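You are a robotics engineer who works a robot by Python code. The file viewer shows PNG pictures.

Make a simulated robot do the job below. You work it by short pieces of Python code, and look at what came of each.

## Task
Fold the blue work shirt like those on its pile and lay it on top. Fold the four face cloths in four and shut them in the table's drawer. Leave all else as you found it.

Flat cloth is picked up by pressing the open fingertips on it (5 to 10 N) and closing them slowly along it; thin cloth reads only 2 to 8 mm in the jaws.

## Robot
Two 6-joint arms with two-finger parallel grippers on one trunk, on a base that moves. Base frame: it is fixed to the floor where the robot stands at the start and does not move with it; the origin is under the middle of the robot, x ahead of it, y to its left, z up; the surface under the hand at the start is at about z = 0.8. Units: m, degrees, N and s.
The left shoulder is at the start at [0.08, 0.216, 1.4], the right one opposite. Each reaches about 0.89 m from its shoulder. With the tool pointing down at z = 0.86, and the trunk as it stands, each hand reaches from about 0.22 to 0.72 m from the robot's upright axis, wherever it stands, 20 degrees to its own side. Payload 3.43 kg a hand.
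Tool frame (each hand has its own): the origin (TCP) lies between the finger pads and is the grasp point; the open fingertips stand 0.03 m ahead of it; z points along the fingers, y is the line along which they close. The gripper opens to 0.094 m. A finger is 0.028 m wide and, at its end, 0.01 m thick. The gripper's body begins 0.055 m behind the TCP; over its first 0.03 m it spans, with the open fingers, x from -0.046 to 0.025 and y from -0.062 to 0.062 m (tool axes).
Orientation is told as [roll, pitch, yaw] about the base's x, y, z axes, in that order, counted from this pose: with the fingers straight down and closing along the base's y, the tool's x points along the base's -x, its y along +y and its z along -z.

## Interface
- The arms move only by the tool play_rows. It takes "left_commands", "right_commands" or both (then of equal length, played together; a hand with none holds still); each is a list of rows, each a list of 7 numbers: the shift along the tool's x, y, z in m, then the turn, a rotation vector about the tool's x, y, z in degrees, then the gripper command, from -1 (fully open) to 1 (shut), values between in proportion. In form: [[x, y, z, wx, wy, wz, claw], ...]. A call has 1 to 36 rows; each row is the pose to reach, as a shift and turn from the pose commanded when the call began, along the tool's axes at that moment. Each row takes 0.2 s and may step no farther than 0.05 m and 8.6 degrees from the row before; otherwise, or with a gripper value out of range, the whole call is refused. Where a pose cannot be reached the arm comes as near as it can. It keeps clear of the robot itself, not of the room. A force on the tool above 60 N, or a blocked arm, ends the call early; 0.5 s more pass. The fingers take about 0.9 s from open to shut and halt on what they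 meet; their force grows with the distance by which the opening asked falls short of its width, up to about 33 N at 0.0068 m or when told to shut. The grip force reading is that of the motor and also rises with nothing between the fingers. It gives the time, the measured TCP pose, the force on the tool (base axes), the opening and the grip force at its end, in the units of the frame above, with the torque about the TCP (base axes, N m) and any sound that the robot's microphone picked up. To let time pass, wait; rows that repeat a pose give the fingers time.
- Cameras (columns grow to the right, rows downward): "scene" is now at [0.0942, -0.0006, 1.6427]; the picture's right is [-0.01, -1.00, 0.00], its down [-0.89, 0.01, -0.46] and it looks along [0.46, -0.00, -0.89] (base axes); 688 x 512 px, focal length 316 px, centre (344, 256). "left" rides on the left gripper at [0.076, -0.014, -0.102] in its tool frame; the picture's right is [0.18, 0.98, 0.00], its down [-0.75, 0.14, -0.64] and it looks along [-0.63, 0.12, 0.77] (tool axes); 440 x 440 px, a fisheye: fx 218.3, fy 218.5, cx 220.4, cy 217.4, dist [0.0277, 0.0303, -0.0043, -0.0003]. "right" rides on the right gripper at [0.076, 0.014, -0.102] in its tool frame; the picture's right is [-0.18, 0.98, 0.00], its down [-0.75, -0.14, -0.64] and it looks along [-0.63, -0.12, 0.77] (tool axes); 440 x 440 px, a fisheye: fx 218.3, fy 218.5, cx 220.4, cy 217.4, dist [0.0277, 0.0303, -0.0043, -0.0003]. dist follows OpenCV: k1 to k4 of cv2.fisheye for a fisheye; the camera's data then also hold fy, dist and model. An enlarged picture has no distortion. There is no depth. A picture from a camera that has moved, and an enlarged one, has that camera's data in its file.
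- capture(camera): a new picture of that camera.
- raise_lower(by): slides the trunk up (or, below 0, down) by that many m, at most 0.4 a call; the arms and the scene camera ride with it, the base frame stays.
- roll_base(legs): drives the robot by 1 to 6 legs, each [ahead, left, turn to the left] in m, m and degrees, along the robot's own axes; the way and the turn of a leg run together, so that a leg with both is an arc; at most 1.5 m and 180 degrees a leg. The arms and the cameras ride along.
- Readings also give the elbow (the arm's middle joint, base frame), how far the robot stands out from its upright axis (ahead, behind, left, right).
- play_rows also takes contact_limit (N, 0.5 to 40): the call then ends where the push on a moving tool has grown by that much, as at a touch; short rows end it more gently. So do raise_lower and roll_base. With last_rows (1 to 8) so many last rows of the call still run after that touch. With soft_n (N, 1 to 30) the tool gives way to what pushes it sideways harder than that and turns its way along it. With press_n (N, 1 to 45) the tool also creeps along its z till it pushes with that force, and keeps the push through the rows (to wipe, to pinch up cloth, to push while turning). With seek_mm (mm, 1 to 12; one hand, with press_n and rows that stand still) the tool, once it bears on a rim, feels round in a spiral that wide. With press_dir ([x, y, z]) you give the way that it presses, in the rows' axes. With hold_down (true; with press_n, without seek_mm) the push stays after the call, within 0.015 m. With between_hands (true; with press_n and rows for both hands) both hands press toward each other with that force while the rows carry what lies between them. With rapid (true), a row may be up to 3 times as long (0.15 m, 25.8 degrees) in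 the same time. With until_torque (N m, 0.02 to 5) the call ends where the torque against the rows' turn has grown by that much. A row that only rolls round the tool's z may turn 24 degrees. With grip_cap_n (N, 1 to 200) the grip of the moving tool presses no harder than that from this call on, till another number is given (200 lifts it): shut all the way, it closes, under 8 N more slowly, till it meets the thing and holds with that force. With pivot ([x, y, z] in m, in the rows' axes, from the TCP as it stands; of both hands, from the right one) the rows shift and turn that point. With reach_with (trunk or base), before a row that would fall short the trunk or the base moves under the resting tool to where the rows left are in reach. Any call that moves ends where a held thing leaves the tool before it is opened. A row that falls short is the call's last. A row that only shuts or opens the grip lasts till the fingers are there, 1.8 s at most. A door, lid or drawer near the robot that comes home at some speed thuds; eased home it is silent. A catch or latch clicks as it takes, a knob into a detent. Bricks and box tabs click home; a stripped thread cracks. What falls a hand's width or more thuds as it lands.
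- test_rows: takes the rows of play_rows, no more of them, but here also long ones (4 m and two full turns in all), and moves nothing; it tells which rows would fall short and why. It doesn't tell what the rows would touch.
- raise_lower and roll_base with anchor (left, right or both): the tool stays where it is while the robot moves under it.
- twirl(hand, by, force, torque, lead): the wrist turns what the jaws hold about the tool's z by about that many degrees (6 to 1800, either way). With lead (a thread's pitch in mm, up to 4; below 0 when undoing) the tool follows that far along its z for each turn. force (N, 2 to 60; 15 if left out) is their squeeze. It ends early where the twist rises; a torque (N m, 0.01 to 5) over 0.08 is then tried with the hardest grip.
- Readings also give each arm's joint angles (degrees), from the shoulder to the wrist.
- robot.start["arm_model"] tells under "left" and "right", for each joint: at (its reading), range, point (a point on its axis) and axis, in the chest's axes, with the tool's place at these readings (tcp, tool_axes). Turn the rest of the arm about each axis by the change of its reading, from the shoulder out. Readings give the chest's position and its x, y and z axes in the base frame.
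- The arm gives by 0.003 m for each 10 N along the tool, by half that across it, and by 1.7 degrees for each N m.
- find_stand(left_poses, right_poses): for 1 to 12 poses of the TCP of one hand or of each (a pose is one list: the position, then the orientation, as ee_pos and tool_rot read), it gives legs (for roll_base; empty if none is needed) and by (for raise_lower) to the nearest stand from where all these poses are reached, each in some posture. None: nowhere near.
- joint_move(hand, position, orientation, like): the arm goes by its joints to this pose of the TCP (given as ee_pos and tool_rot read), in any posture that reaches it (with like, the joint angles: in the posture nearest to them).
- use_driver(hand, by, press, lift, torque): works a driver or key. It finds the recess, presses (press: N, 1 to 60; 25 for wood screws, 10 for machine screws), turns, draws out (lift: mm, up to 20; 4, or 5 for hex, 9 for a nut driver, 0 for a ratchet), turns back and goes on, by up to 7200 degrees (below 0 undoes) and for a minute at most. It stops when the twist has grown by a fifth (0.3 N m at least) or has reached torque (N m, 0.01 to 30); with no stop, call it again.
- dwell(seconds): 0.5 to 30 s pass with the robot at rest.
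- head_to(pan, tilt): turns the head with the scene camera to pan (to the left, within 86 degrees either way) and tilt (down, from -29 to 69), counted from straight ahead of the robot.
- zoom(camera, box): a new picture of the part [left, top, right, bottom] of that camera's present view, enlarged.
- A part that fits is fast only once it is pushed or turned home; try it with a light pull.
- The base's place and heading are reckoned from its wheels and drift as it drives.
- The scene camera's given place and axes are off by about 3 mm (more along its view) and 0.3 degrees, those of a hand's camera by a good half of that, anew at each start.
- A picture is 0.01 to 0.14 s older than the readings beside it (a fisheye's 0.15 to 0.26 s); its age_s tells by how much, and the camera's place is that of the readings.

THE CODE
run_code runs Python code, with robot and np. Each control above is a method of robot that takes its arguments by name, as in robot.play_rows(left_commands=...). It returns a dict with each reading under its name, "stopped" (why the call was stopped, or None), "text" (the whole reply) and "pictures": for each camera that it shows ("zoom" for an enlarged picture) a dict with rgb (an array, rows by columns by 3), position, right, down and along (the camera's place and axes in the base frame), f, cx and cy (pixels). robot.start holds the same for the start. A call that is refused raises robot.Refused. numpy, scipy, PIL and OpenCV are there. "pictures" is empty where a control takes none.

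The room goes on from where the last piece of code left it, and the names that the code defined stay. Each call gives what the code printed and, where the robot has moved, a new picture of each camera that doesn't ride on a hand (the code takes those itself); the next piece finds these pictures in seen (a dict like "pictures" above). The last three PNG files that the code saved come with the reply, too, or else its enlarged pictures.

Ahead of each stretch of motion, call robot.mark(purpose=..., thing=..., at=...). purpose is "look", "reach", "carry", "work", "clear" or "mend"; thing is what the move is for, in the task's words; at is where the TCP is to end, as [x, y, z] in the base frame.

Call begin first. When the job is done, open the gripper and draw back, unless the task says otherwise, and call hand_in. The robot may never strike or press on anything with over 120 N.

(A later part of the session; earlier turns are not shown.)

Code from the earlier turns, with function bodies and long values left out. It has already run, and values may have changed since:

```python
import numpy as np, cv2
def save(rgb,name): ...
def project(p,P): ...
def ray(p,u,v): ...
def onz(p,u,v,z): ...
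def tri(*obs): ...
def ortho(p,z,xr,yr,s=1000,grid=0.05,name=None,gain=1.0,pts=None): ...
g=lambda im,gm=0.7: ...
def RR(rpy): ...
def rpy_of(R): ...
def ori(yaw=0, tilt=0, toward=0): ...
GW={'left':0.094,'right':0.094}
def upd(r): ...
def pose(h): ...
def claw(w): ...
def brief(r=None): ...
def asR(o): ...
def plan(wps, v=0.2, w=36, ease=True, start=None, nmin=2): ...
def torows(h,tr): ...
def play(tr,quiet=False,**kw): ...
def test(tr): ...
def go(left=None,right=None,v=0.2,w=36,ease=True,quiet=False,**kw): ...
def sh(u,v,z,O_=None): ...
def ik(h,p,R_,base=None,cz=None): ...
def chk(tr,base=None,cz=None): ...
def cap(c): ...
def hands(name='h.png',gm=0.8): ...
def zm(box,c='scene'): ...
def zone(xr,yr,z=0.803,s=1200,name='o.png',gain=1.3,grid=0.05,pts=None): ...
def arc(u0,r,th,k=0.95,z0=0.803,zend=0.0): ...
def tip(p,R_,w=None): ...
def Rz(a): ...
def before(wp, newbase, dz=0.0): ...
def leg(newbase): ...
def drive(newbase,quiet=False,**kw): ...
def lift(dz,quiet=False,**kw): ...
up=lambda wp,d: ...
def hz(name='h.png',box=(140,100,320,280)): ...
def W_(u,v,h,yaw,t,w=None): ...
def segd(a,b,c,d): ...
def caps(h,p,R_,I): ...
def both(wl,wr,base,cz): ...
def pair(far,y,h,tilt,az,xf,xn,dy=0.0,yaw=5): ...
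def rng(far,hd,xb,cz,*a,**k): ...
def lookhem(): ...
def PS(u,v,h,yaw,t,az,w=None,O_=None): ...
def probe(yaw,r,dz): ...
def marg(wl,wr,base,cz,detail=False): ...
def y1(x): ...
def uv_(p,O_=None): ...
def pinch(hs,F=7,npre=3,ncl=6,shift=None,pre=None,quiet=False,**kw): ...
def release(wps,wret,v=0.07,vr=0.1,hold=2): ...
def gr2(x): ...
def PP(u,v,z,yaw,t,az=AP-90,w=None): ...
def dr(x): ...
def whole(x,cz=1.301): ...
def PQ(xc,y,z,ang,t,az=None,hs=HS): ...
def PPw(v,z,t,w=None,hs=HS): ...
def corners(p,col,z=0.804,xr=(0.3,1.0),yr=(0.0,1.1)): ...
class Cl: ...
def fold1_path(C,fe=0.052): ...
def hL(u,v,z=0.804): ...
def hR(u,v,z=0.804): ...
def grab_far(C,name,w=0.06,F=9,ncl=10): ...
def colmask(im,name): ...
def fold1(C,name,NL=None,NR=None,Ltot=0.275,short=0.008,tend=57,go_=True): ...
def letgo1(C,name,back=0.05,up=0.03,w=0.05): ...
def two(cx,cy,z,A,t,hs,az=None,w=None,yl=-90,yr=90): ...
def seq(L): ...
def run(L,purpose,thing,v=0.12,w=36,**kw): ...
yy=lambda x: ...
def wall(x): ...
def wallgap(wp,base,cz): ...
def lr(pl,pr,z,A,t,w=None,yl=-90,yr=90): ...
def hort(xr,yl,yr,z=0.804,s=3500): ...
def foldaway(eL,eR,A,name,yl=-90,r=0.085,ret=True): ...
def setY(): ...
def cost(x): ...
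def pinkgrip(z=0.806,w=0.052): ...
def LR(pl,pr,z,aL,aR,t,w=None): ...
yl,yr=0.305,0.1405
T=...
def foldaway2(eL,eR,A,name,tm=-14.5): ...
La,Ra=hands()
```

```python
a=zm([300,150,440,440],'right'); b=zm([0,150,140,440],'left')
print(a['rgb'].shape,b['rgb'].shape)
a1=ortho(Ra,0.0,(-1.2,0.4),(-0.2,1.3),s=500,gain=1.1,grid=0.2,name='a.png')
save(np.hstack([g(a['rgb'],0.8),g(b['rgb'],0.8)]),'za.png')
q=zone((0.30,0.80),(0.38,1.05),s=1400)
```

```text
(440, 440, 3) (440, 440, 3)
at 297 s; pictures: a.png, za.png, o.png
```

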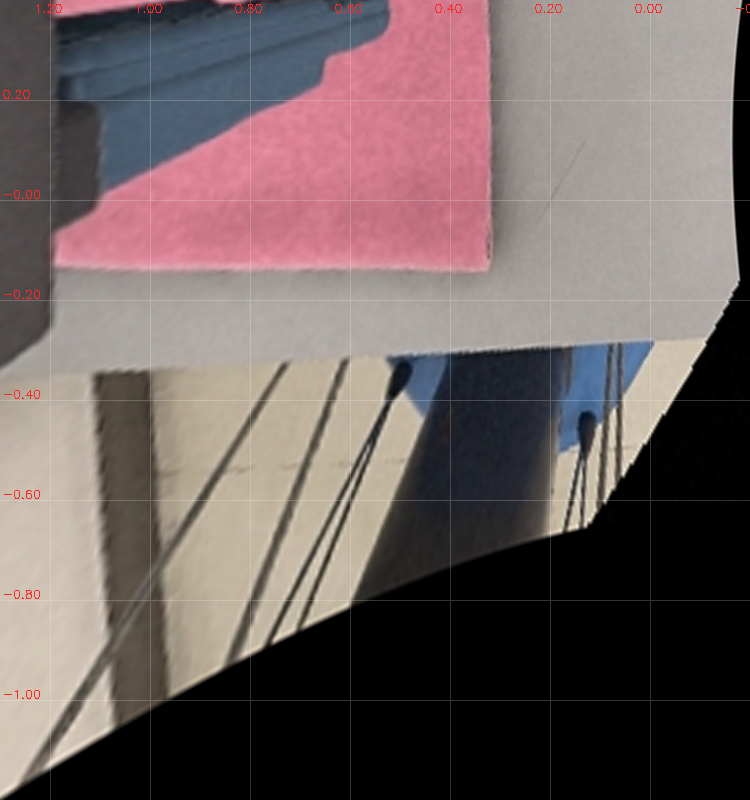

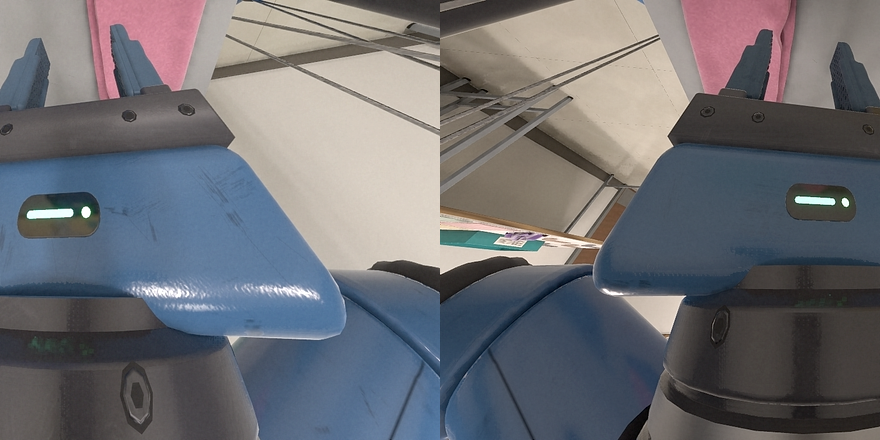

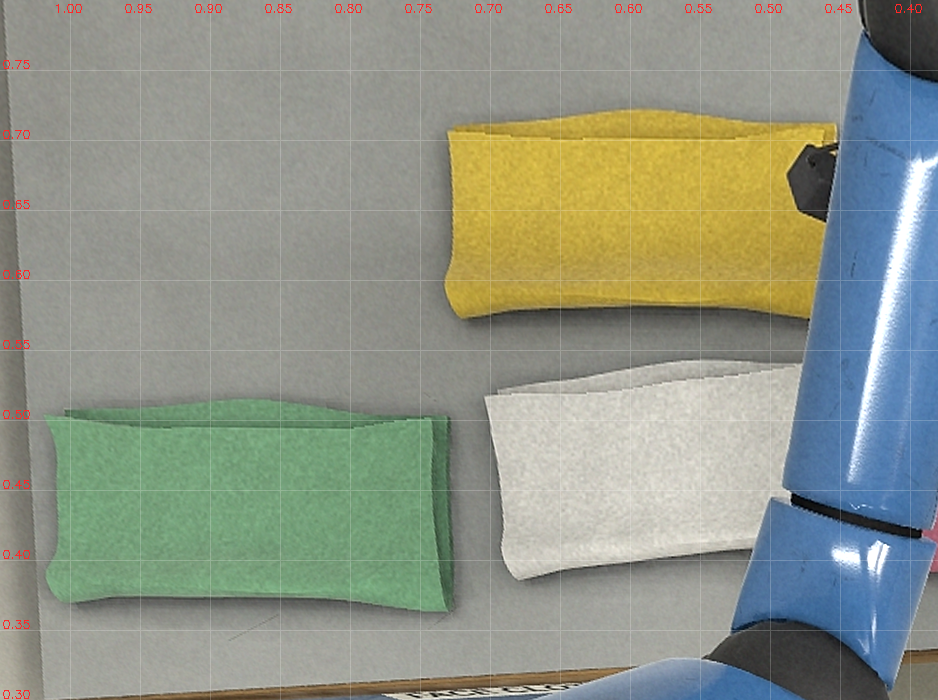

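```python
def one(h,p,yaw=0,t=0,tow=0,w=None): return {h:tip(p,ori(yaw,t,tow),w)}
L=[one('left',(0.60,0.46,0.895),-40,w=0.075),one('left',(0.645,0.588,0.865),0,w=0.085)]
r=run(L,'reach','yellow face cloth',v=0.18,w=40)
La=cap('left'); save(cv2.resize(g(La['rgb'],0.8),None,fx=1.6,fy=1.6,interpolation=cv2.INTER_CUBIC),'h.png')
ortho(La,0.807,(0.54,0.76),(0.42,0.76),s=3000,gain=1.3,grid=0.02,name='a.png');
```

```text
left n 14 reach 0.615/.68 flex 95/147 wrist 110/115 yaw -16..16 roll -0..0 q7 -72..-16 elbow z 1.05
every row is in reach
t 300.3 stopped None base [0.0434, 0.2248, -0.2] chest z 1.3908
  left [0.6447, 0.5879, 0.8954] [0.1, 0.1, 0.0] F [-0.9, -0.3, -0.8] w 0.0831 gf 0.2 elb [0.337, 0.5, 1.103] q [15.9, 31.9, 0.0, 64.4, -0.1, -96.3, -15.8]
  right [0.5441, 0.1447, 0.9157] [0.2, 0.2, 90.0] F [-0.5, -0.3, -0.3] w 0.0554 gf 0.1 elb [0.248, 0.049, 1.051] q [-18.1, 15.4, 0.0, 93.8, -0.2, -109.4, -72.0]
  > left joints allow a turn about the tool's z of: [150.0, -180.0]
at 300 s; pictures: scene, h.png, a.png
```

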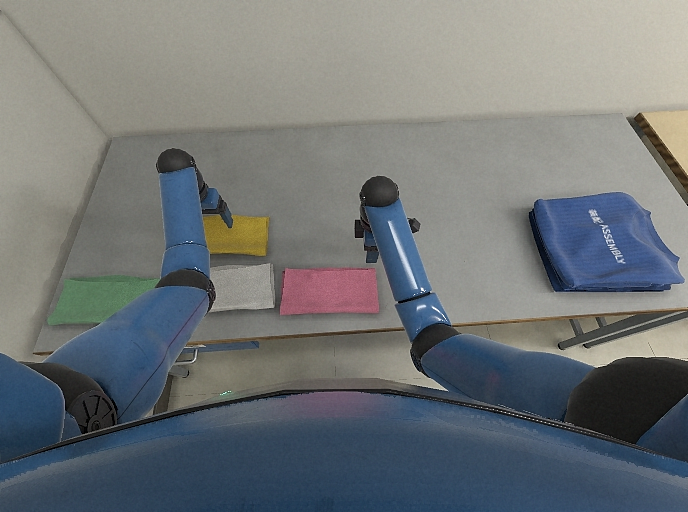

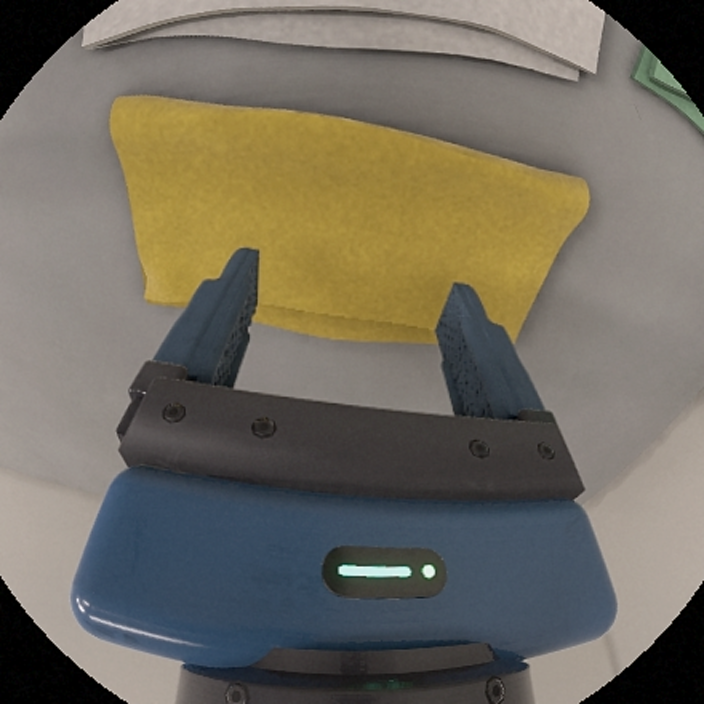

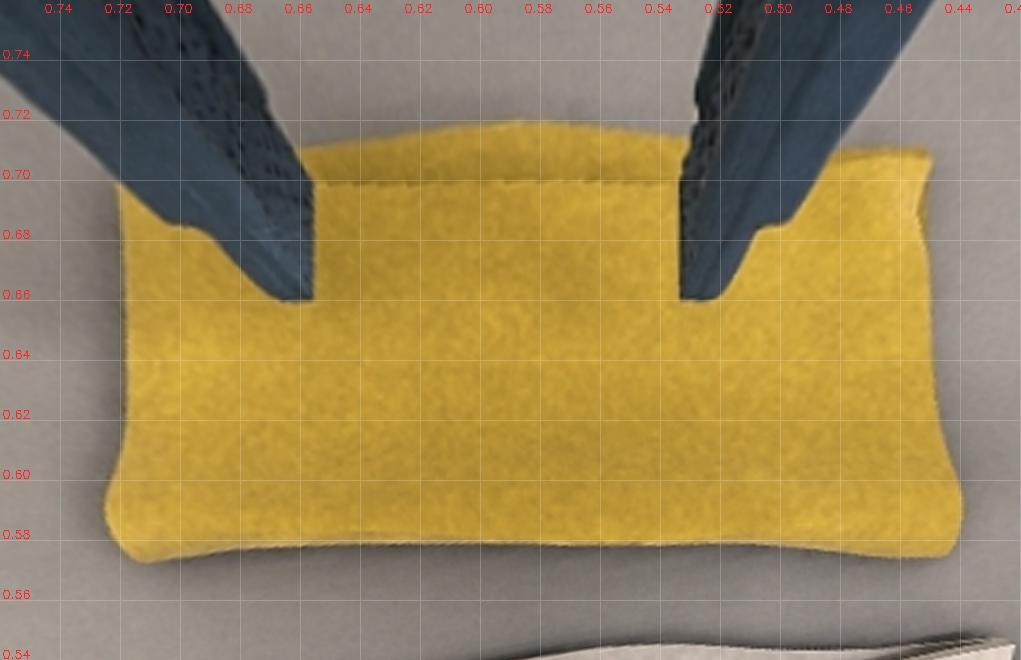

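```python
r=run([one('left',(0.643,0.584,0.812),0.5,w=0.085)],'reach','yellow face cloth',v=0.08)
robot.mark(purpose='work',thing='yellow face cloth: pinch its middle for the second fold',at=[0.643,0.584,0.835])
r=pinch(['left'],F=9,npre=4,ncl=12)
La=cap('left'); save(cv2.resize(g(La['rgb'],0.8),None,fx=1.6,fy=1.6,interpolation=cv2.INTER_CUBIC),'h.png')
s=zm([160,170,300,280],'scene'); save(g(s['rgb'],0.8),'zs.png')
```

```text
left n 6 reach 0.639/.68 flex 64/147 wrist 96/115 yaw 16..16 roll 0..0 q7 -16..-15 elbow z 1.10
every row is in reach
t 301.8 stopped None base [0.0434, 0.2248, -0.2] chest z 1.3908
  left [0.6433, 0.5844, 0.8419] [0.1, 0.1, 0.5] F [-1.8, -0.2, 0.0] w 0.0831 gf 0.0 elb [0.341, 0.5, 1.105] q [15.6, 32.5, 0.0, 53.8, -0.1, -86.3, -15.0]
  right [0.5443, 0.1449, 0.9155] [0.2, 0.2, 90.0] F [-0.4, -0.3, -0.2] w 0.0554 gf 0.0 elb [0.248, 0.049, 1.051] q [-18.1, 15.4, 0.0, 93.8, -0.2, -109.4, -72.0]
  > left joints allow a turn about the tool's z of: [150.0, -180.0]
t 308.1 stopped None base [0.0435, 0.2248, -0.2] chest z 1.3908
  left [0.6438, 0.5845, 0.8362] [0.2, -0.1, 0.4] F [-0.6, 0.2, 8.2] w 0.0086 gf 31.7 elb [0.343, 0.501, 1.107] q [15.6, 33.0, 0.0, 51.7, -0.2, -84.5, -15.1]
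  right [0.5433, 0.1443, 0.9161] [0.1, 0.2, 90.0] F [-0.9, 0.7, -0.9] w 0.0554 gf 0.0 elb [0.248, 0.049, 1.051] q [-18.1, 15.4, 0.0, 93.8, -0.2, -109.4, -72.0]
  > left joints allow a turn about the tool's z of: [150.0, -180.0]
at 308 s; pictures: scene, h.png, zs.png
```

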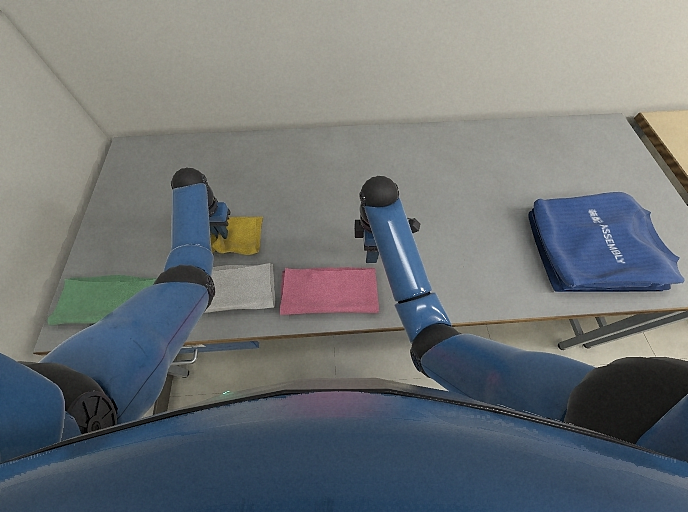

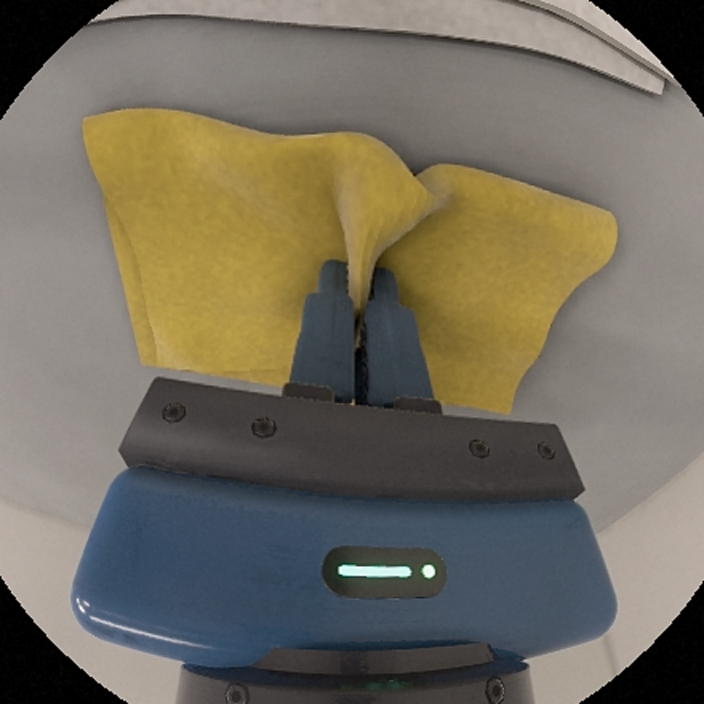

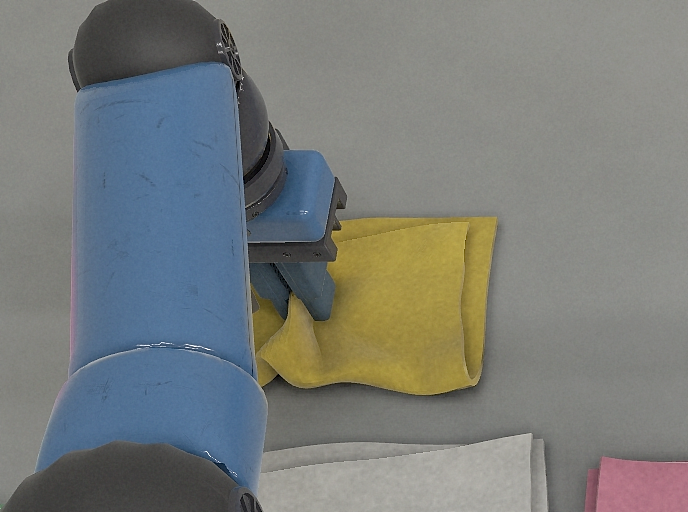

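```python
ortho(La,0.807,(0.54,0.76),(0.42,0.76),s=3000,gain=1.3,grid=0.02,name='a.png');
ortho(s,0.806,(0.54,0.76),(0.42,0.76),s=3000,gain=1.3,grid=0.02,name='b.png');
a=zm([150,50,310,260],'left'); save(cv2.resize(g(a['rgb'],0.65),None,fx=2,fy=2,interpolation=cv2.INTER_CUBIC),'za.png')
Ra=cap('right')
```

```text
at 308 s; pictures: a.png, b.png, za.png
```

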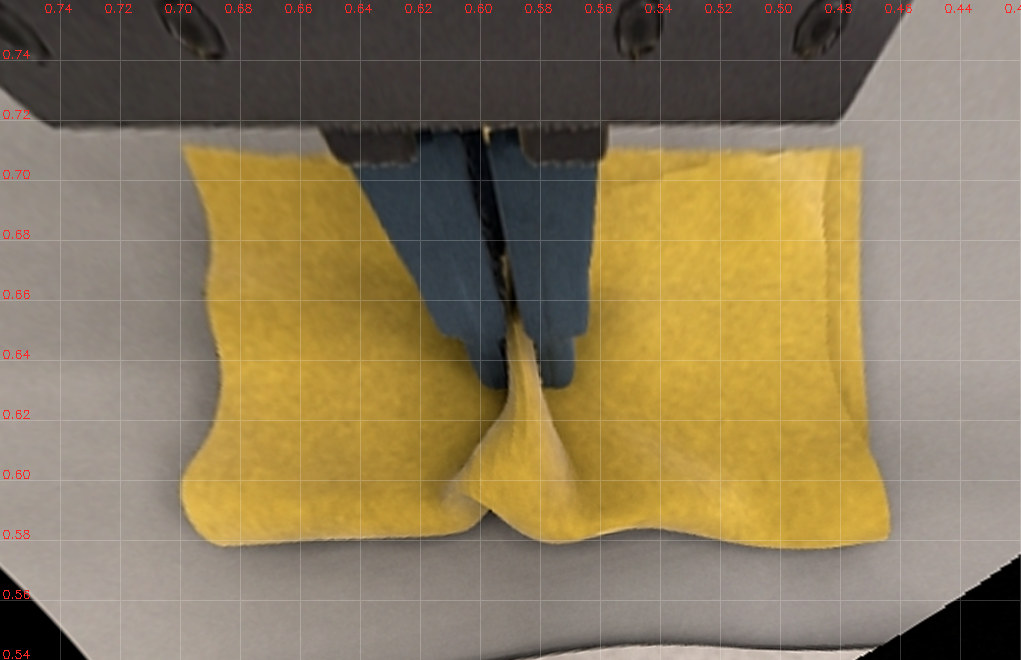

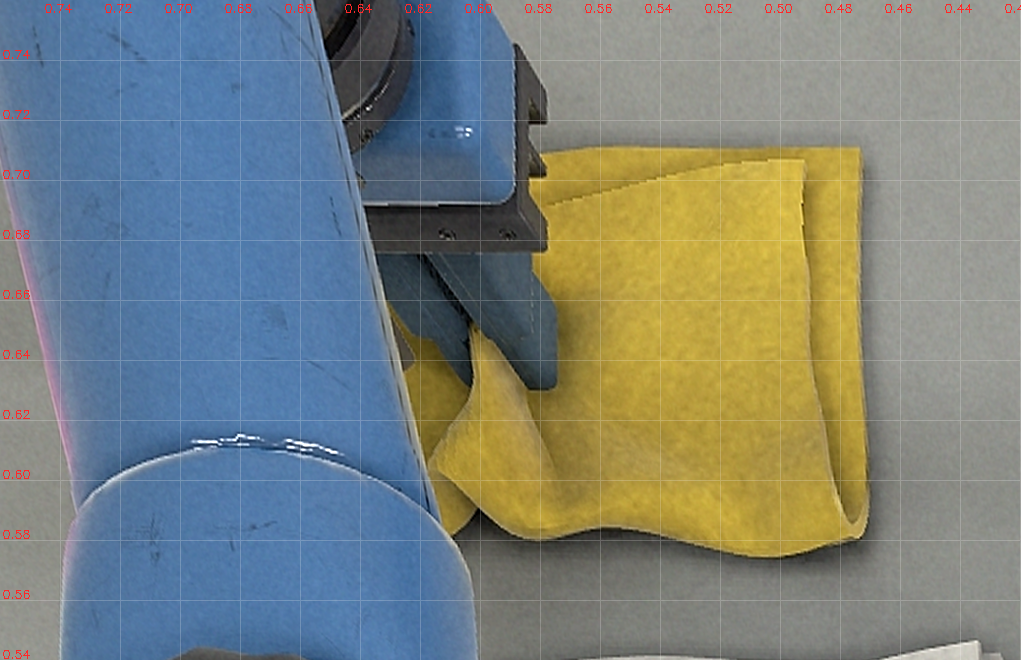

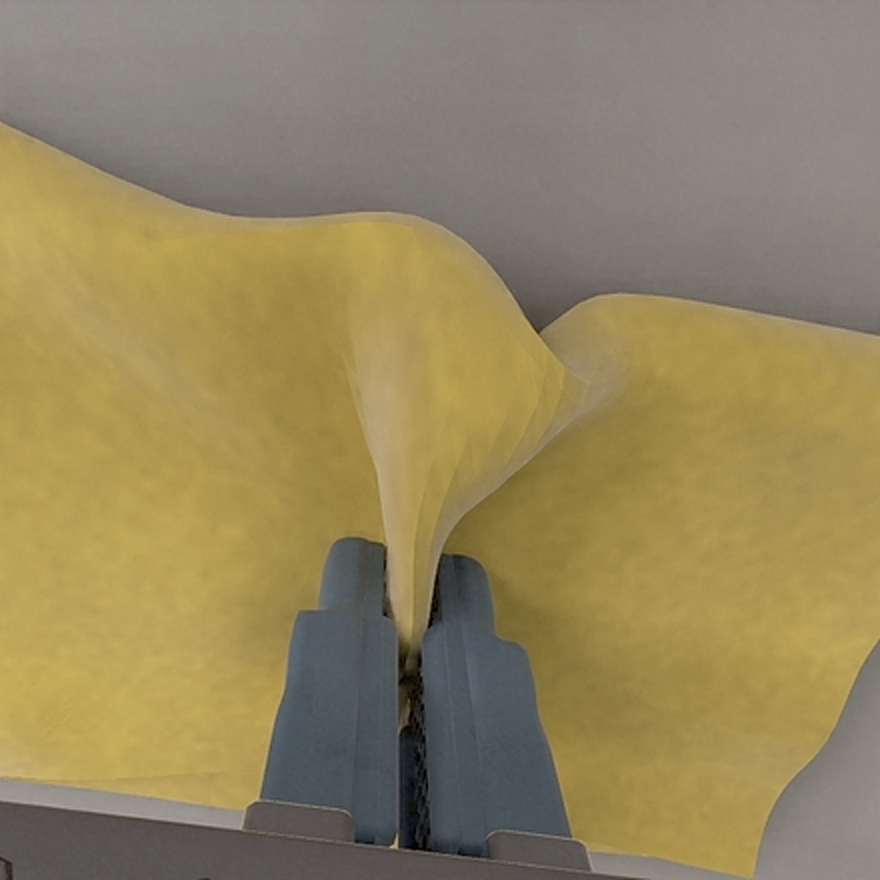

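```python
r=run([one('left',(0.643,0.584,0.87),0.5),one('left',(0.643,0.578,0.945),0.5,12,0)],'work','yellow face cloth: lift so that it falls into four',v=0.10)
La,Ra=hands()
s=zm([160,150,300,280],'scene'); save(g(s['rgb'],0.8),'zs.png')
```

```text
left n 9 reach 0.640/.68 flex 90/147 wrist 103/115 yaw 16..17 roll -3..0 q7 -15..-15 elbow z 1.08
every row is in reach
t 310.4 stopped None base [0.0434, 0.2248, -0.2] chest z 1.3908
  left [0.636, 0.5786, 0.9691] [-0.4, -11.8, 0.5] F [-0.6, -0.2, -0.7] w 0.0086 gf 31.2 elb [0.3, 0.492, 1.077] q [16.6, 24.7, 0.0, 88.8, 3.7, -102.3, -15.0]
  right [0.5445, 0.1449, 0.9156] [0.2, 0.2, 90.0] F [-0.2, 0.9, -0.3] w 0.0554 gf 0.1 elb [0.248, 0.049, 1.051] q [-18.1, 15.4, 0.0, 93.8, -0.2, -109.4, -72.0]
  > left joints allow a turn about the tool's z of: [150.0, -180.0]
at 311 s; pictures: scene, h.png, zs.png
```

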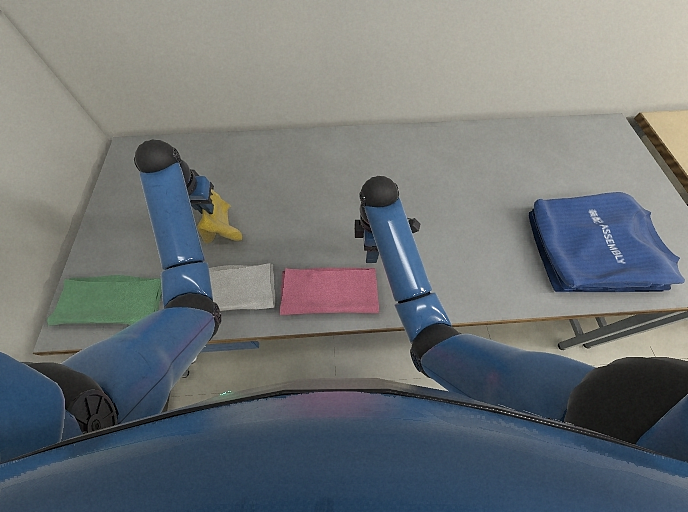

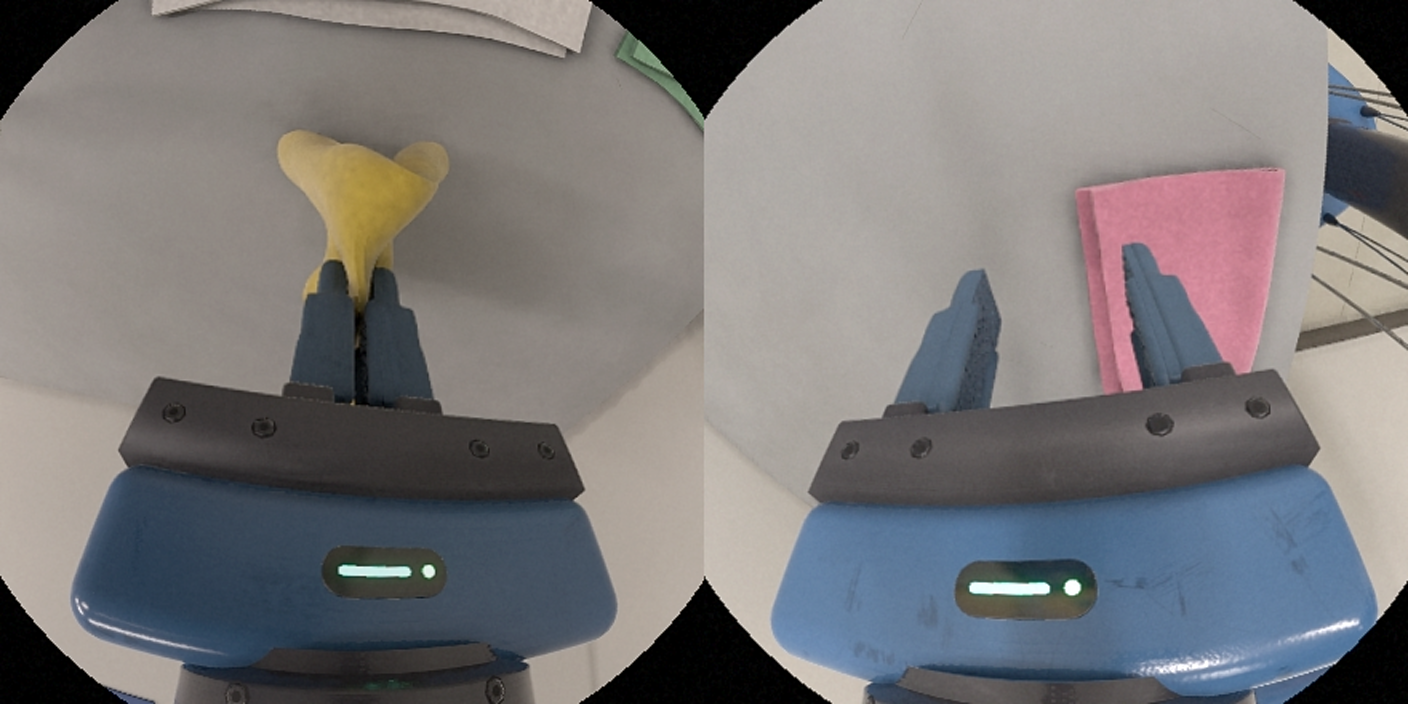

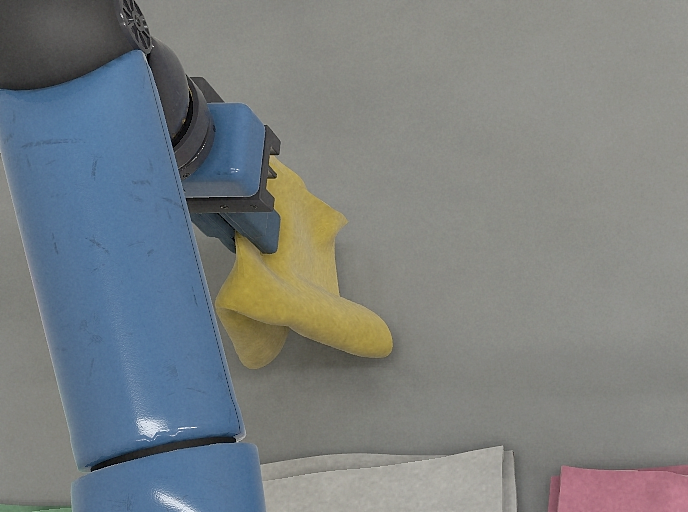

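```python
TA=3.1; un=Rz(TA)@[1,0,0]; ut=Rz(TA)@[0,1,0]
H0=np.array([0.281,0.707,0.70])
def hwp(s,t,dy=0.0,d=0.0,w=None):
    R_=ori(TA+90,t,TA); return (H0-s*un+dy*ut-d*R_[:,2],R_,w)
def cost(v,det=False):
    bx,by,hd,cz,t=v; b=[bx,by,hd]
    m=[marg(None,hwp(s,t,-0.01),b,cz,True) for s in (0,0.13,0.26)]
    return m if det else -min(x[0] for x in m)
def marg2(wl,wr,base,cz):
    ms={}
    for n,h,w_ in(('L','left',wl),('R','right',wr)):
        if w_ is None: continue
        I=ik(h,w_[0],w_[1],base,cz); B=Rz(base[2]); o=np.array([base[0],base[1],0])
        tc=np.hypot(*((B.T@(I['E']-o))[:2]+[0.03,0]))
        ms.update({n+'body':(tc-0.17)*300,n+'in':56-(I['yaw'] if n=='R' else -I['yaw']),n+'reach':(0.678-I['reach'])*400,n+'flex':146-I['flex'],n+'wrist':114.5-I['wrist'],n+'yaw':105-abs(I['yaw']),n+'roll':160-abs(I['roll']),n+'q7':168-abs(I['q7'])})
    k=min(ms,key=ms.get); return (round(float(ms[k]),1),k)
for cz in (1.39,1.33,1.28,1.22):
  for t in (35,45):
    best=max(((min(marg2(None,hwp(s,t,-0.01),[bx,by,hd],cz) for s in (0,0.13,0.26)),bx,by,hd) for bx in np.arange(-0.5,-0.2,0.02) for by in (0.62,0.64) for hd in (3,8)))
    print(cz,t,best)
```

```text
1.39 35 ((-4.2, 'Rin'), np.float64(-0.2999999999999998), 0.64, 8)
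1.39 45 ((-6.3, 'Rreach'), np.float64(-0.31999999999999984), 0.64, 8)
1.33 35 ((3.6, 'Rin'), np.float64(-0.33999999999999986), 0.64, 8)
1.33 45 ((2.4, 'Rin'), np.float64(-0.3599999999999999), 0.64, 8)
1.28 35 ((10.3, 'Rin'), np.float64(-0.3799999999999999), 0.64, 8)
1.28 45 ((7.2, 'Rreach'), np.float64(-0.3999999999999999), 0.64, 8)
1.22 35 ((13.9, 'Rreach'), np.float64(-0.41999999999999993), 0.64, 8)
1.22 45 ((12.4, 'Rin'), np.float64(-0.41999999999999993), 0.64, 8)
at 311 s; pictures: none, as the robot has not moved
```

```python
nb=[-0.37,0.63,6.0]
print([marg2(None,hwp(s,38,-0.01),nb,1.30) for s in (0,0.13,0.26)])
Lc=one('left',(0.485,0.415,0.965),0,20,0)
r=run([Lc],'carry','yellow face cloth to the drawer',v=0.2)
if r:
    robot.mark(purpose='carry',thing='yellow face cloth to the drawer',at=[0.05,0.86,0.9])
    drive(nb); lift(-0.09)
    s=zm([200,100,480,330],'scene'); save(g(s['rgb'],0.8),'zs.png')
```

```text
[(5.0, 'Rreach'), (20.6, 'Rin'), (5.1, 'Rin')]
left n 8 reach 0.529/.68 flex 132/147 wrist 107/115 yaw -5..16 roll -4..2 q7 -14..4 elbow z 1.03
every row is in reach
t 314.1 stopped None base [0.0434, 0.2248, -0.2] chest z 1.3908
  left [0.4751, 0.4133, 0.9928] [0.2, -20.0, 0.2] F [-1.0, -0.1, 0.1] w 0.0086 gf 31.3 elb [0.129, 0.439, 1.027] q [-5.5, -4.9, 0.0, 131.4, -2.3, -106.6, 4.8]
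  right [0.5444, 0.1449, 0.9155] [0.2, 0.2, 90.0] F [-0.2, 0.7, 0.1] w 0.0554 gf 0.1 elb [0.248, 0.049, 1.051] q [-18.1, 15.4, 0.0, 93.8, -0.2, -109.4, -72.0]
  > left joints allow a turn about the tool's z of: [170.0, -160.0]
t 318.4 stopped None base [-0.3787, 0.6167, 5.9] chest z 1.3908
  left [0.0352, 0.8521, 0.9926] [0.3, -20.0, 6.0] F [-0.8, -1.3, -0.1] w 0.0086 gf 31.3 elb [-0.313, 0.842, 1.027] q [-5.4, -4.9, 0.0, 131.4, -2.3, -106.6, 4.6]
  right [0.132, 0.5924, 0.9149] [0.2, 0.2, 96.0] F [-1.2, 0.4, -0.3] w 0.0554 gf 0.1 elb [-0.153, 0.466, 1.051] q [-18.1, 15.4, 0.0, 93.7, -0.2, -109.4, -72.0]
t 320.1 stopped None base [-0.3789, 0.6169, 5.9] chest z 1.3008
  left [0.0344, 0.8524, 0.9036] [0.3, -20.0, 6.0] F [-0.3, 0.6, 0.6] w 0.0086 gf 31.4 elb [-0.312, 0.842, 0.937] q [-5.5, -4.8, 0.0, 131.4, -2.3, -106.7, 4.6]
  right [0.1313, 0.5932, 0.826] [0.1, 0.2, 96.0] F [-1.6, -0.7, 0.2] w 0.0554 gf 0.0 elb [-0.153, 0.467, 0.962] q [-18.1, 15.5, 0.0, 93.7, -0.2, -109.4, -72.0]
at 320 s; pictures: scene, zs.png
```

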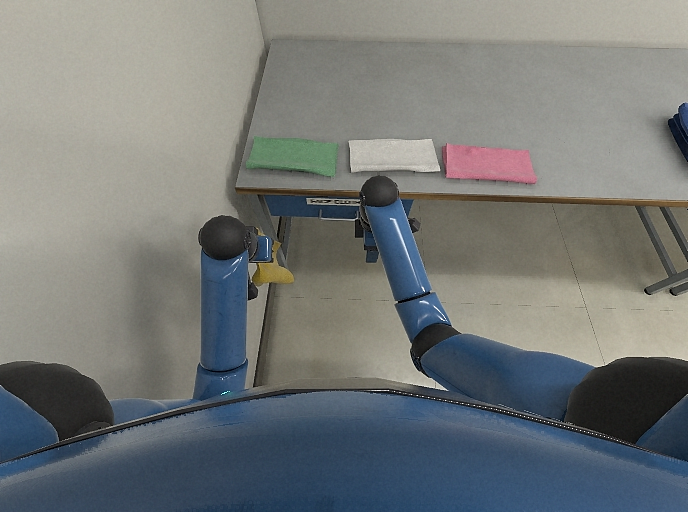

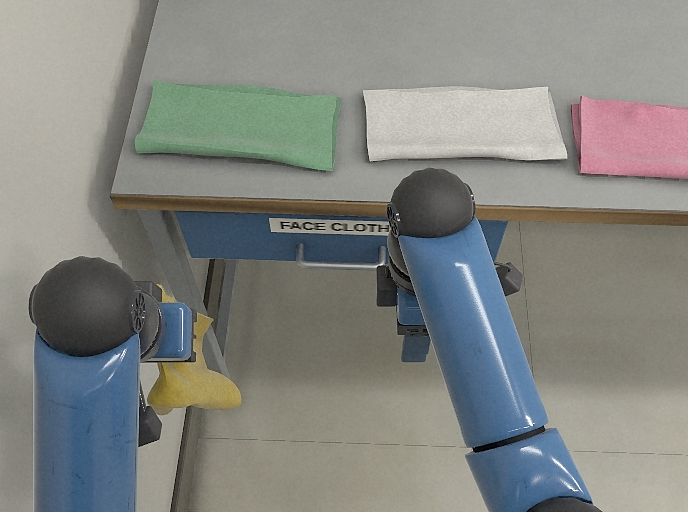

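```python
s2=zm([255,165,425,245],'scene'); save(g(s2['rgb'],0.7),'zs.png')
Ra=cap('right'); save(cv2.resize(g(Ra['rgb'],0.7),None,fx=2,fy=2,interpolation=cv2.INTER_CUBIC),'h.png')
print(onz(s,113,195,0.8),onz(s,385,204,0.8),onz(s,680,212,0.8))
```

```text
[0.30244724 1.00726933 0.8       ] [0.32159405 0.64211903 0.8       ] [0.34500643 0.25184939 0.8       ]
at 321 s; pictures: zs.png, h.png
```

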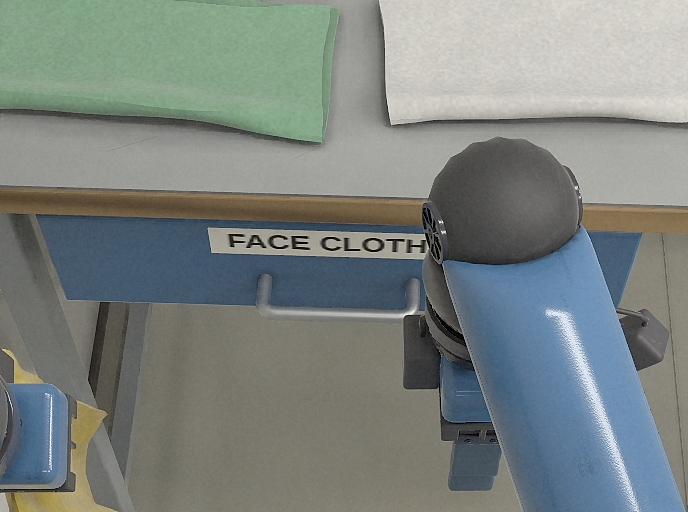

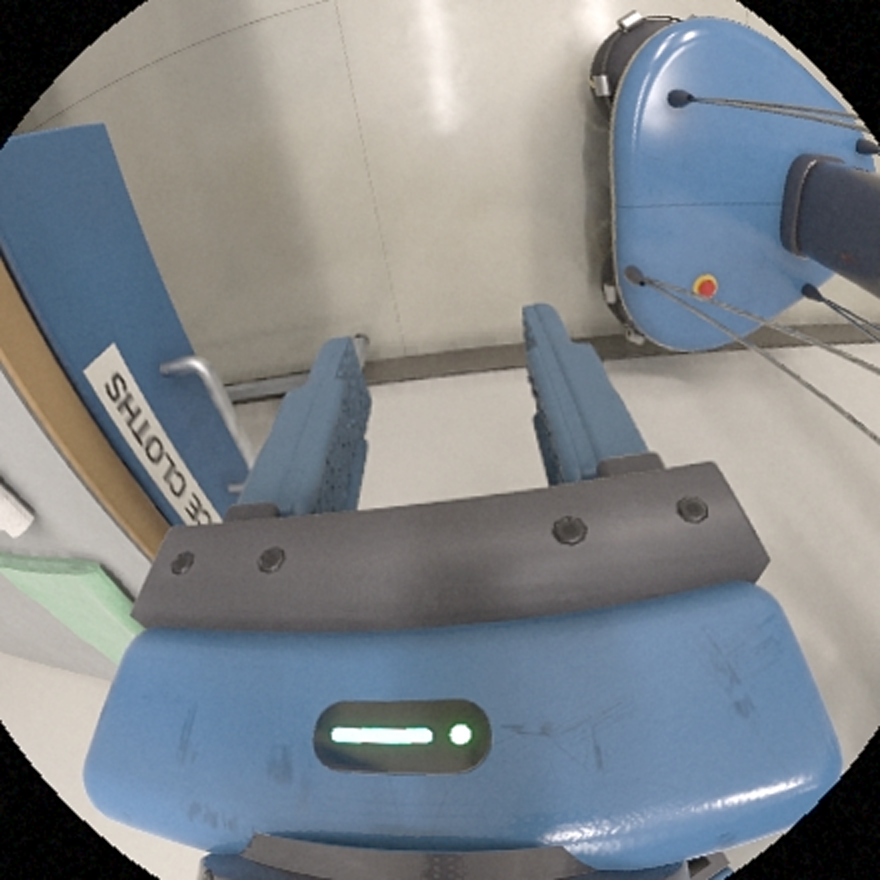

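```python
print('R root',tri((s2,413,284),(Ra,164/2,369/2)))
print('R bend',tri((s2,411,314),(Ra,201/2,364/2)))
print('L root',tri((s2,265,280),(Ra,231/2,488/2)))
for z in (0.69,0.70,0.71): print(z,onz(s2,340,315,z),onz(s2,265,280,z),onz(s2,413,284,z),'|',onz(Ra,228/2,412/2,z),onz(Ra,164/2,369/2,z))
for z in (0.65,0.66): print(z,onz(s2,67,299,z),onz(Ra,104/2,124/2,z))
print(onz(s2,0,186,0.8),onz(s2,688,205,0.8))
```

```text
R root (array([0.33744376, 0.64209835, 0.67914596]), [array([ 1.1, -3.1]), array([ 1.7, -0.3])])
R bend (array([0.3051625 , 0.64203801, 0.67998811]), [array([ 0.2, -1.2]), array([ 0.6, -0.2])])
L root (array([0.32784894, 0.76377757, 0.68236718]), [array([ 0.7, -3.3]), array([ 1.4, -0.5])])
0.69 [0.29094739 0.69849454 0.69      ] [0.31918451 0.76268494 0.69      ] [0.32655464 0.64254321 0.69      ] | [0.29368638 0.67882825 0.69      ] [0.33140588 0.63669259 0.69      ]
0.7 [0.28422901 0.69766996 0.7       ] [0.31213538 0.76110845 0.7       ] [0.31941918 0.64237402 0.7       ] | [0.28660731 0.6719834  0.7       ] [0.32273728 0.63162337 0.7       ]
0.71 [0.27751064 0.69684538 0.71      ] [0.30508625 0.75953196 0.71      ] [0.31228371 0.64220484 0.71      ] | [0.27952824 0.66513855 0.71      ] [0.31406868 0.62655415 0.71      ]
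0.65 [0.31227462 0.93293897 0.65      ] [0.3407063  0.46680109 0.65      ]
0.66 [0.30561831 0.92952799 0.66      ] [0.33295273 0.46858973 0.66      ]
[0.30720391 0.95119818 0.8       ] [0.3371975  0.44535053 0.8       ]
at 321 s; pictures: none, as the robot has not moved
```

```python
TA=3.3; un=Rz(TA)@[1,0,0]; ut=Rz(TA)@[0,1,0]
H0=np.array([0.298,0.70,0.681])
r=run([{'right':hwp(0,41,-0.012,0.075,0.032)}],'reach','drawer handle',v=0.15)
Ra=cap('right'); save(cv2.resize(g(Ra['rgb'],0.7),None,fx=2,fy=2,interpolation=cv2.INTER_CUBIC),'h.png')
```

```text
right n 8 reach 0.626/.68 flex 92/147 wrist 107/115 yaw 19..28 roll -27..-1 q7 47..72 elbow z 0.96
every row is in reach
t 323.3 stopped None base [-0.379, 0.6169, 5.9] chest z 1.3008
  left [0.0342, 0.8524, 0.9025] [0.3, -20.0, 6.1] F [-0.4, 0.4, 0.5] w 0.0086 gf 31.1 elb [-0.313, 0.842, 0.937] q [-5.5, -4.9, 0.0, 131.3, -2.3, -106.5, 4.6]
  right [0.2505, 0.6851, 0.7365] [-40.8, 0.2, 93.5] F [-0.2, 1.0, -0.9] w 0.0331 gf 0.1 elb [-0.139, 0.504, 0.975] q [-28.2, 20.8, 0.0, 60.7, -26.8, -48.2, -47.3]
  > right joints allow a turn about the tool's z of: [220.0, -120.0]
at 323 s; pictures: scene, h.png
```

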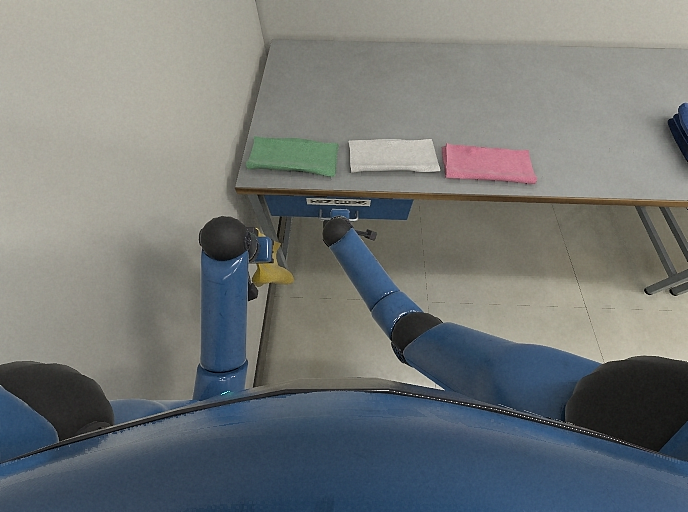

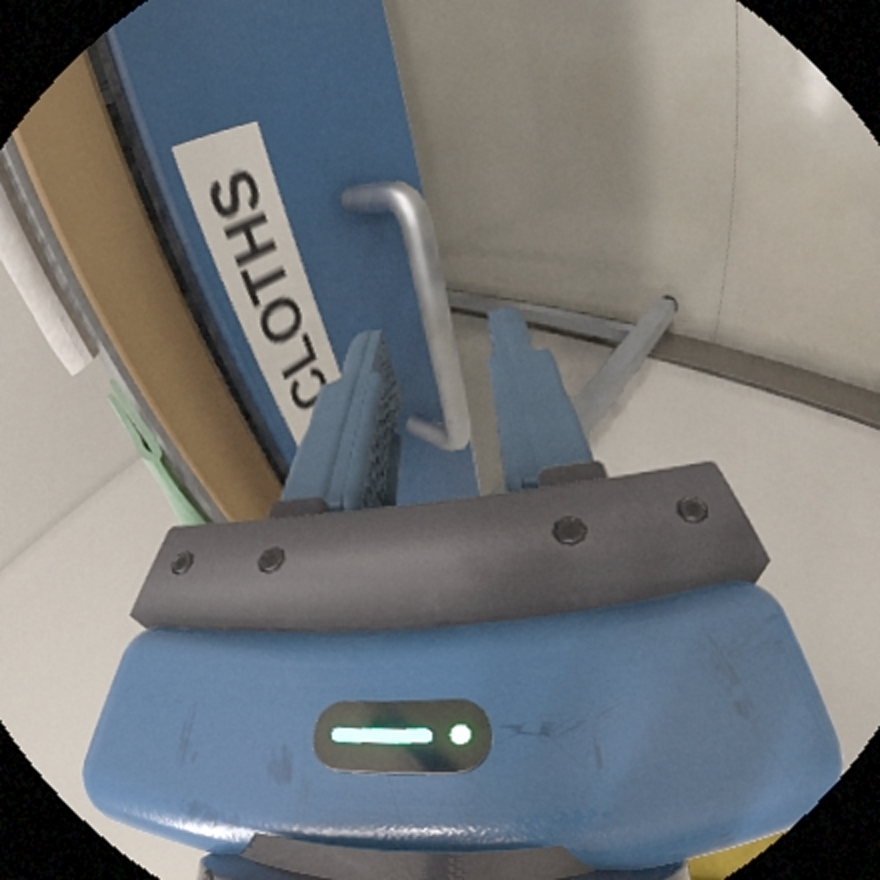

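```python
print('R root',tri((s2,413,284),(Ra,347/2,200/2)))
print('R bend',tri((s2,411,314),(Ra,406/2,198/2)))
print('L root',tri((s2,265,280),(Ra,411/2,425/2)))
print('L bend',tri((s2,265,310),(Ra,455/2,440/2)))
print(project(Ra,np.array([H0+d*ut for d in (-0.05,-0.012,0.05)]))*2)
```

```text
R root (array([0.32729576, 0.6388499 , 0.69200282]), [array([ 4.7, -1.9]), array([3. , 3.9])])
R bend (array([0.30675778, 0.64011547, 0.67894336]), [array([ 2.7, -1.9]), array([2.4, 2.2])])
L root (array([0.32548631, 0.76232357, 0.68610699]), [array([ 1.8, -3.5]), array([2.7, 0.8])])
L bend (array([0.29578957, 0.75945974, 0.68459604]), [array([ 0.7, -2.2]), array([1.7, 0.3])])
[[422.073658   228.09002973]
 [439.61814296 312.8927843 ]
 [461.67518414 423.43630751]]
at 323 s; pictures: none, as the robot has not moved
```

```python
H0=np.array([0.299,0.70,0.683])
r=run([{'right':hwp(0,41,-0.012,0.017,0.026)}],'reach','drawer handle',v=0.06,contact_limit=10)
robot.mark(purpose='work',thing='drawer handle: grip',at=list(map(float,pose('right')[0])))
r=upd(robot.play_rows(right_commands=[[0,0,0,0,0,0,1]])); GW['right']=0.0; brief(r)
Ra=cap('right'); save(cv2.resize(g(Ra['rgb'],0.7),None,fx=2,fy=2,interpolation=cv2.INTER_CUBIC),'h.png')
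```

```text
right n 7 reach 0.679/.68 flex 58/147 wrist 47/115 yaw 26..28 roll -39..-27 q7 33..47 elbow z 0.98
every row is in reach
t 326.2 stopped None base [-0.379, 0.6169, 5.9] chest z 1.3008
  left [0.0342, 0.8524, 0.9025] [0.3, -20.0, 6.1] F [-0.5, 0.7, 0.4] w 0.0086 gf 31.1 elb [-0.313, 0.842, 0.937] q [-5.5, -4.9, 0.0, 131.3, -2.3, -106.5, 4.6]
  right [0.2881, 0.6871, 0.6961] [-41.2, -0.2, 92.9] F [-0.3, 1.6, -0.8] w 0.0273 gf 0.0 elb [-0.076, 0.536, 1.021] q [-26.0, 34.0, 0.0, 30.4, -36.6, -32.2, -35.1]
  > right joints allow a turn about the tool's z of: [200.0, -130.0]
t 327.0 stopped None base [-0.379, 0.6169, 5.9] chest z 1.3008
  left [0.034, 0.8524, 0.9026] [0.3, -20.0, 6.1] F [-0.4, 0.4, 0.4] w 0.0086 gf 31.1 elb [-0.313, 0.842, 0.937] q [-5.5, -4.9, 0.0, 131.3, -2.3, -106.5, 4.6]
  right [0.2879, 0.6873, 0.6957] [-41.2, 0.0, 93.2] F [-1.2, 1.0, -1.8] w 0.0121 gf 32.9 elb [-0.076, 0.537, 1.022] q [-26.0, 34.1, 0.0, 30.0, -36.7, -32.0, -35.3]
  > right joints allow a turn about the tool's z of: [200.0, -130.0]
at 327 s; pictures: scene, h.png
```

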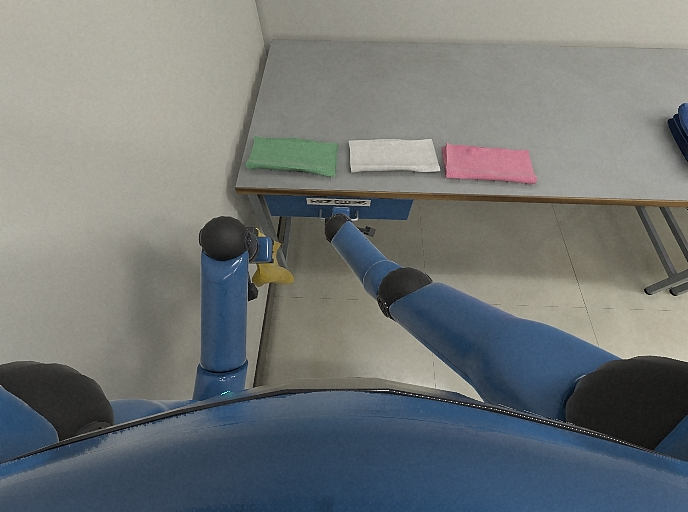

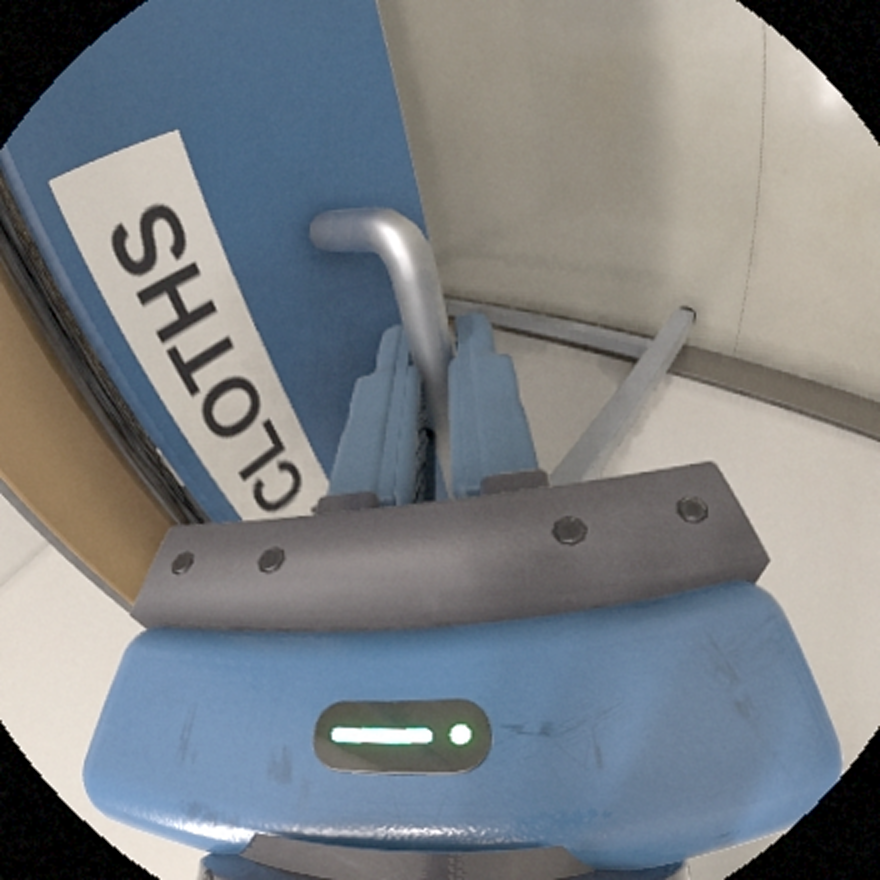

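```python
P0,R0h=pose('right'); P0=P0.copy()
r=run([{'right':(P0-0.04*un,R0h,None)}],'work','drawer: pull open',v=0.05,contact_limit=38)
print(r['text'][-400:])
```

```text
right n 6 reach 0.678/.68 flex 47/147 wrist 39/115 yaw 26..28 roll -38..-33 q7 34..39 elbow z 0.99
every row is in reach
t 329.1 stopped None base [-0.3789, 0.6169, 5.9] chest z 1.3008
  left [0.0355, 0.8526, 0.9018] [0.2, -19.9, 6.1] F [-0.5, 0.6, -0.2] w 0.0086 gf 30.6 elb [-0.313, 0.842, 0.937] q [-5.5, -4.9, 0.0, 131.3, -2.3, -106.5, 4.6]
  right [0.2541, 0.6853, 0.6958] [-41.4, 0.0, 93.3] F [13.8, 3.0, -0.9] w 0.0117 gf 32.9 elb [-0.123, 0.515, 0.986] q [-28.1, 24.3, 0.0, 47.3, -32.5, -39.0, -39.6]
  > right joints allow a turn about the tool's z of: [210.0, -130.0]
.0, -39.6]
right_elbow: [-0.123, 0.515, 0.986]
right joints allow a turn about the tool's z of: [210.0, -130.0]
trunk travel left (down, up): [-0.632, 0.208]
robot x, y, heading: [-0.3789, 0.6169, 5.9]
stands out: [0.67, 0.41, 0.37, 0.36]
chest position: [-0.3739, 0.6194, 1.3008]
chest axes: [[0.9946, 0.1033, -0.0019], [-0.1033, 0.9946, -0.0002], [0.0019, 0.0004, 1.0]]
head pan, tilt: [-0.5, 62.5]
at 329 s; pictures: scene
```

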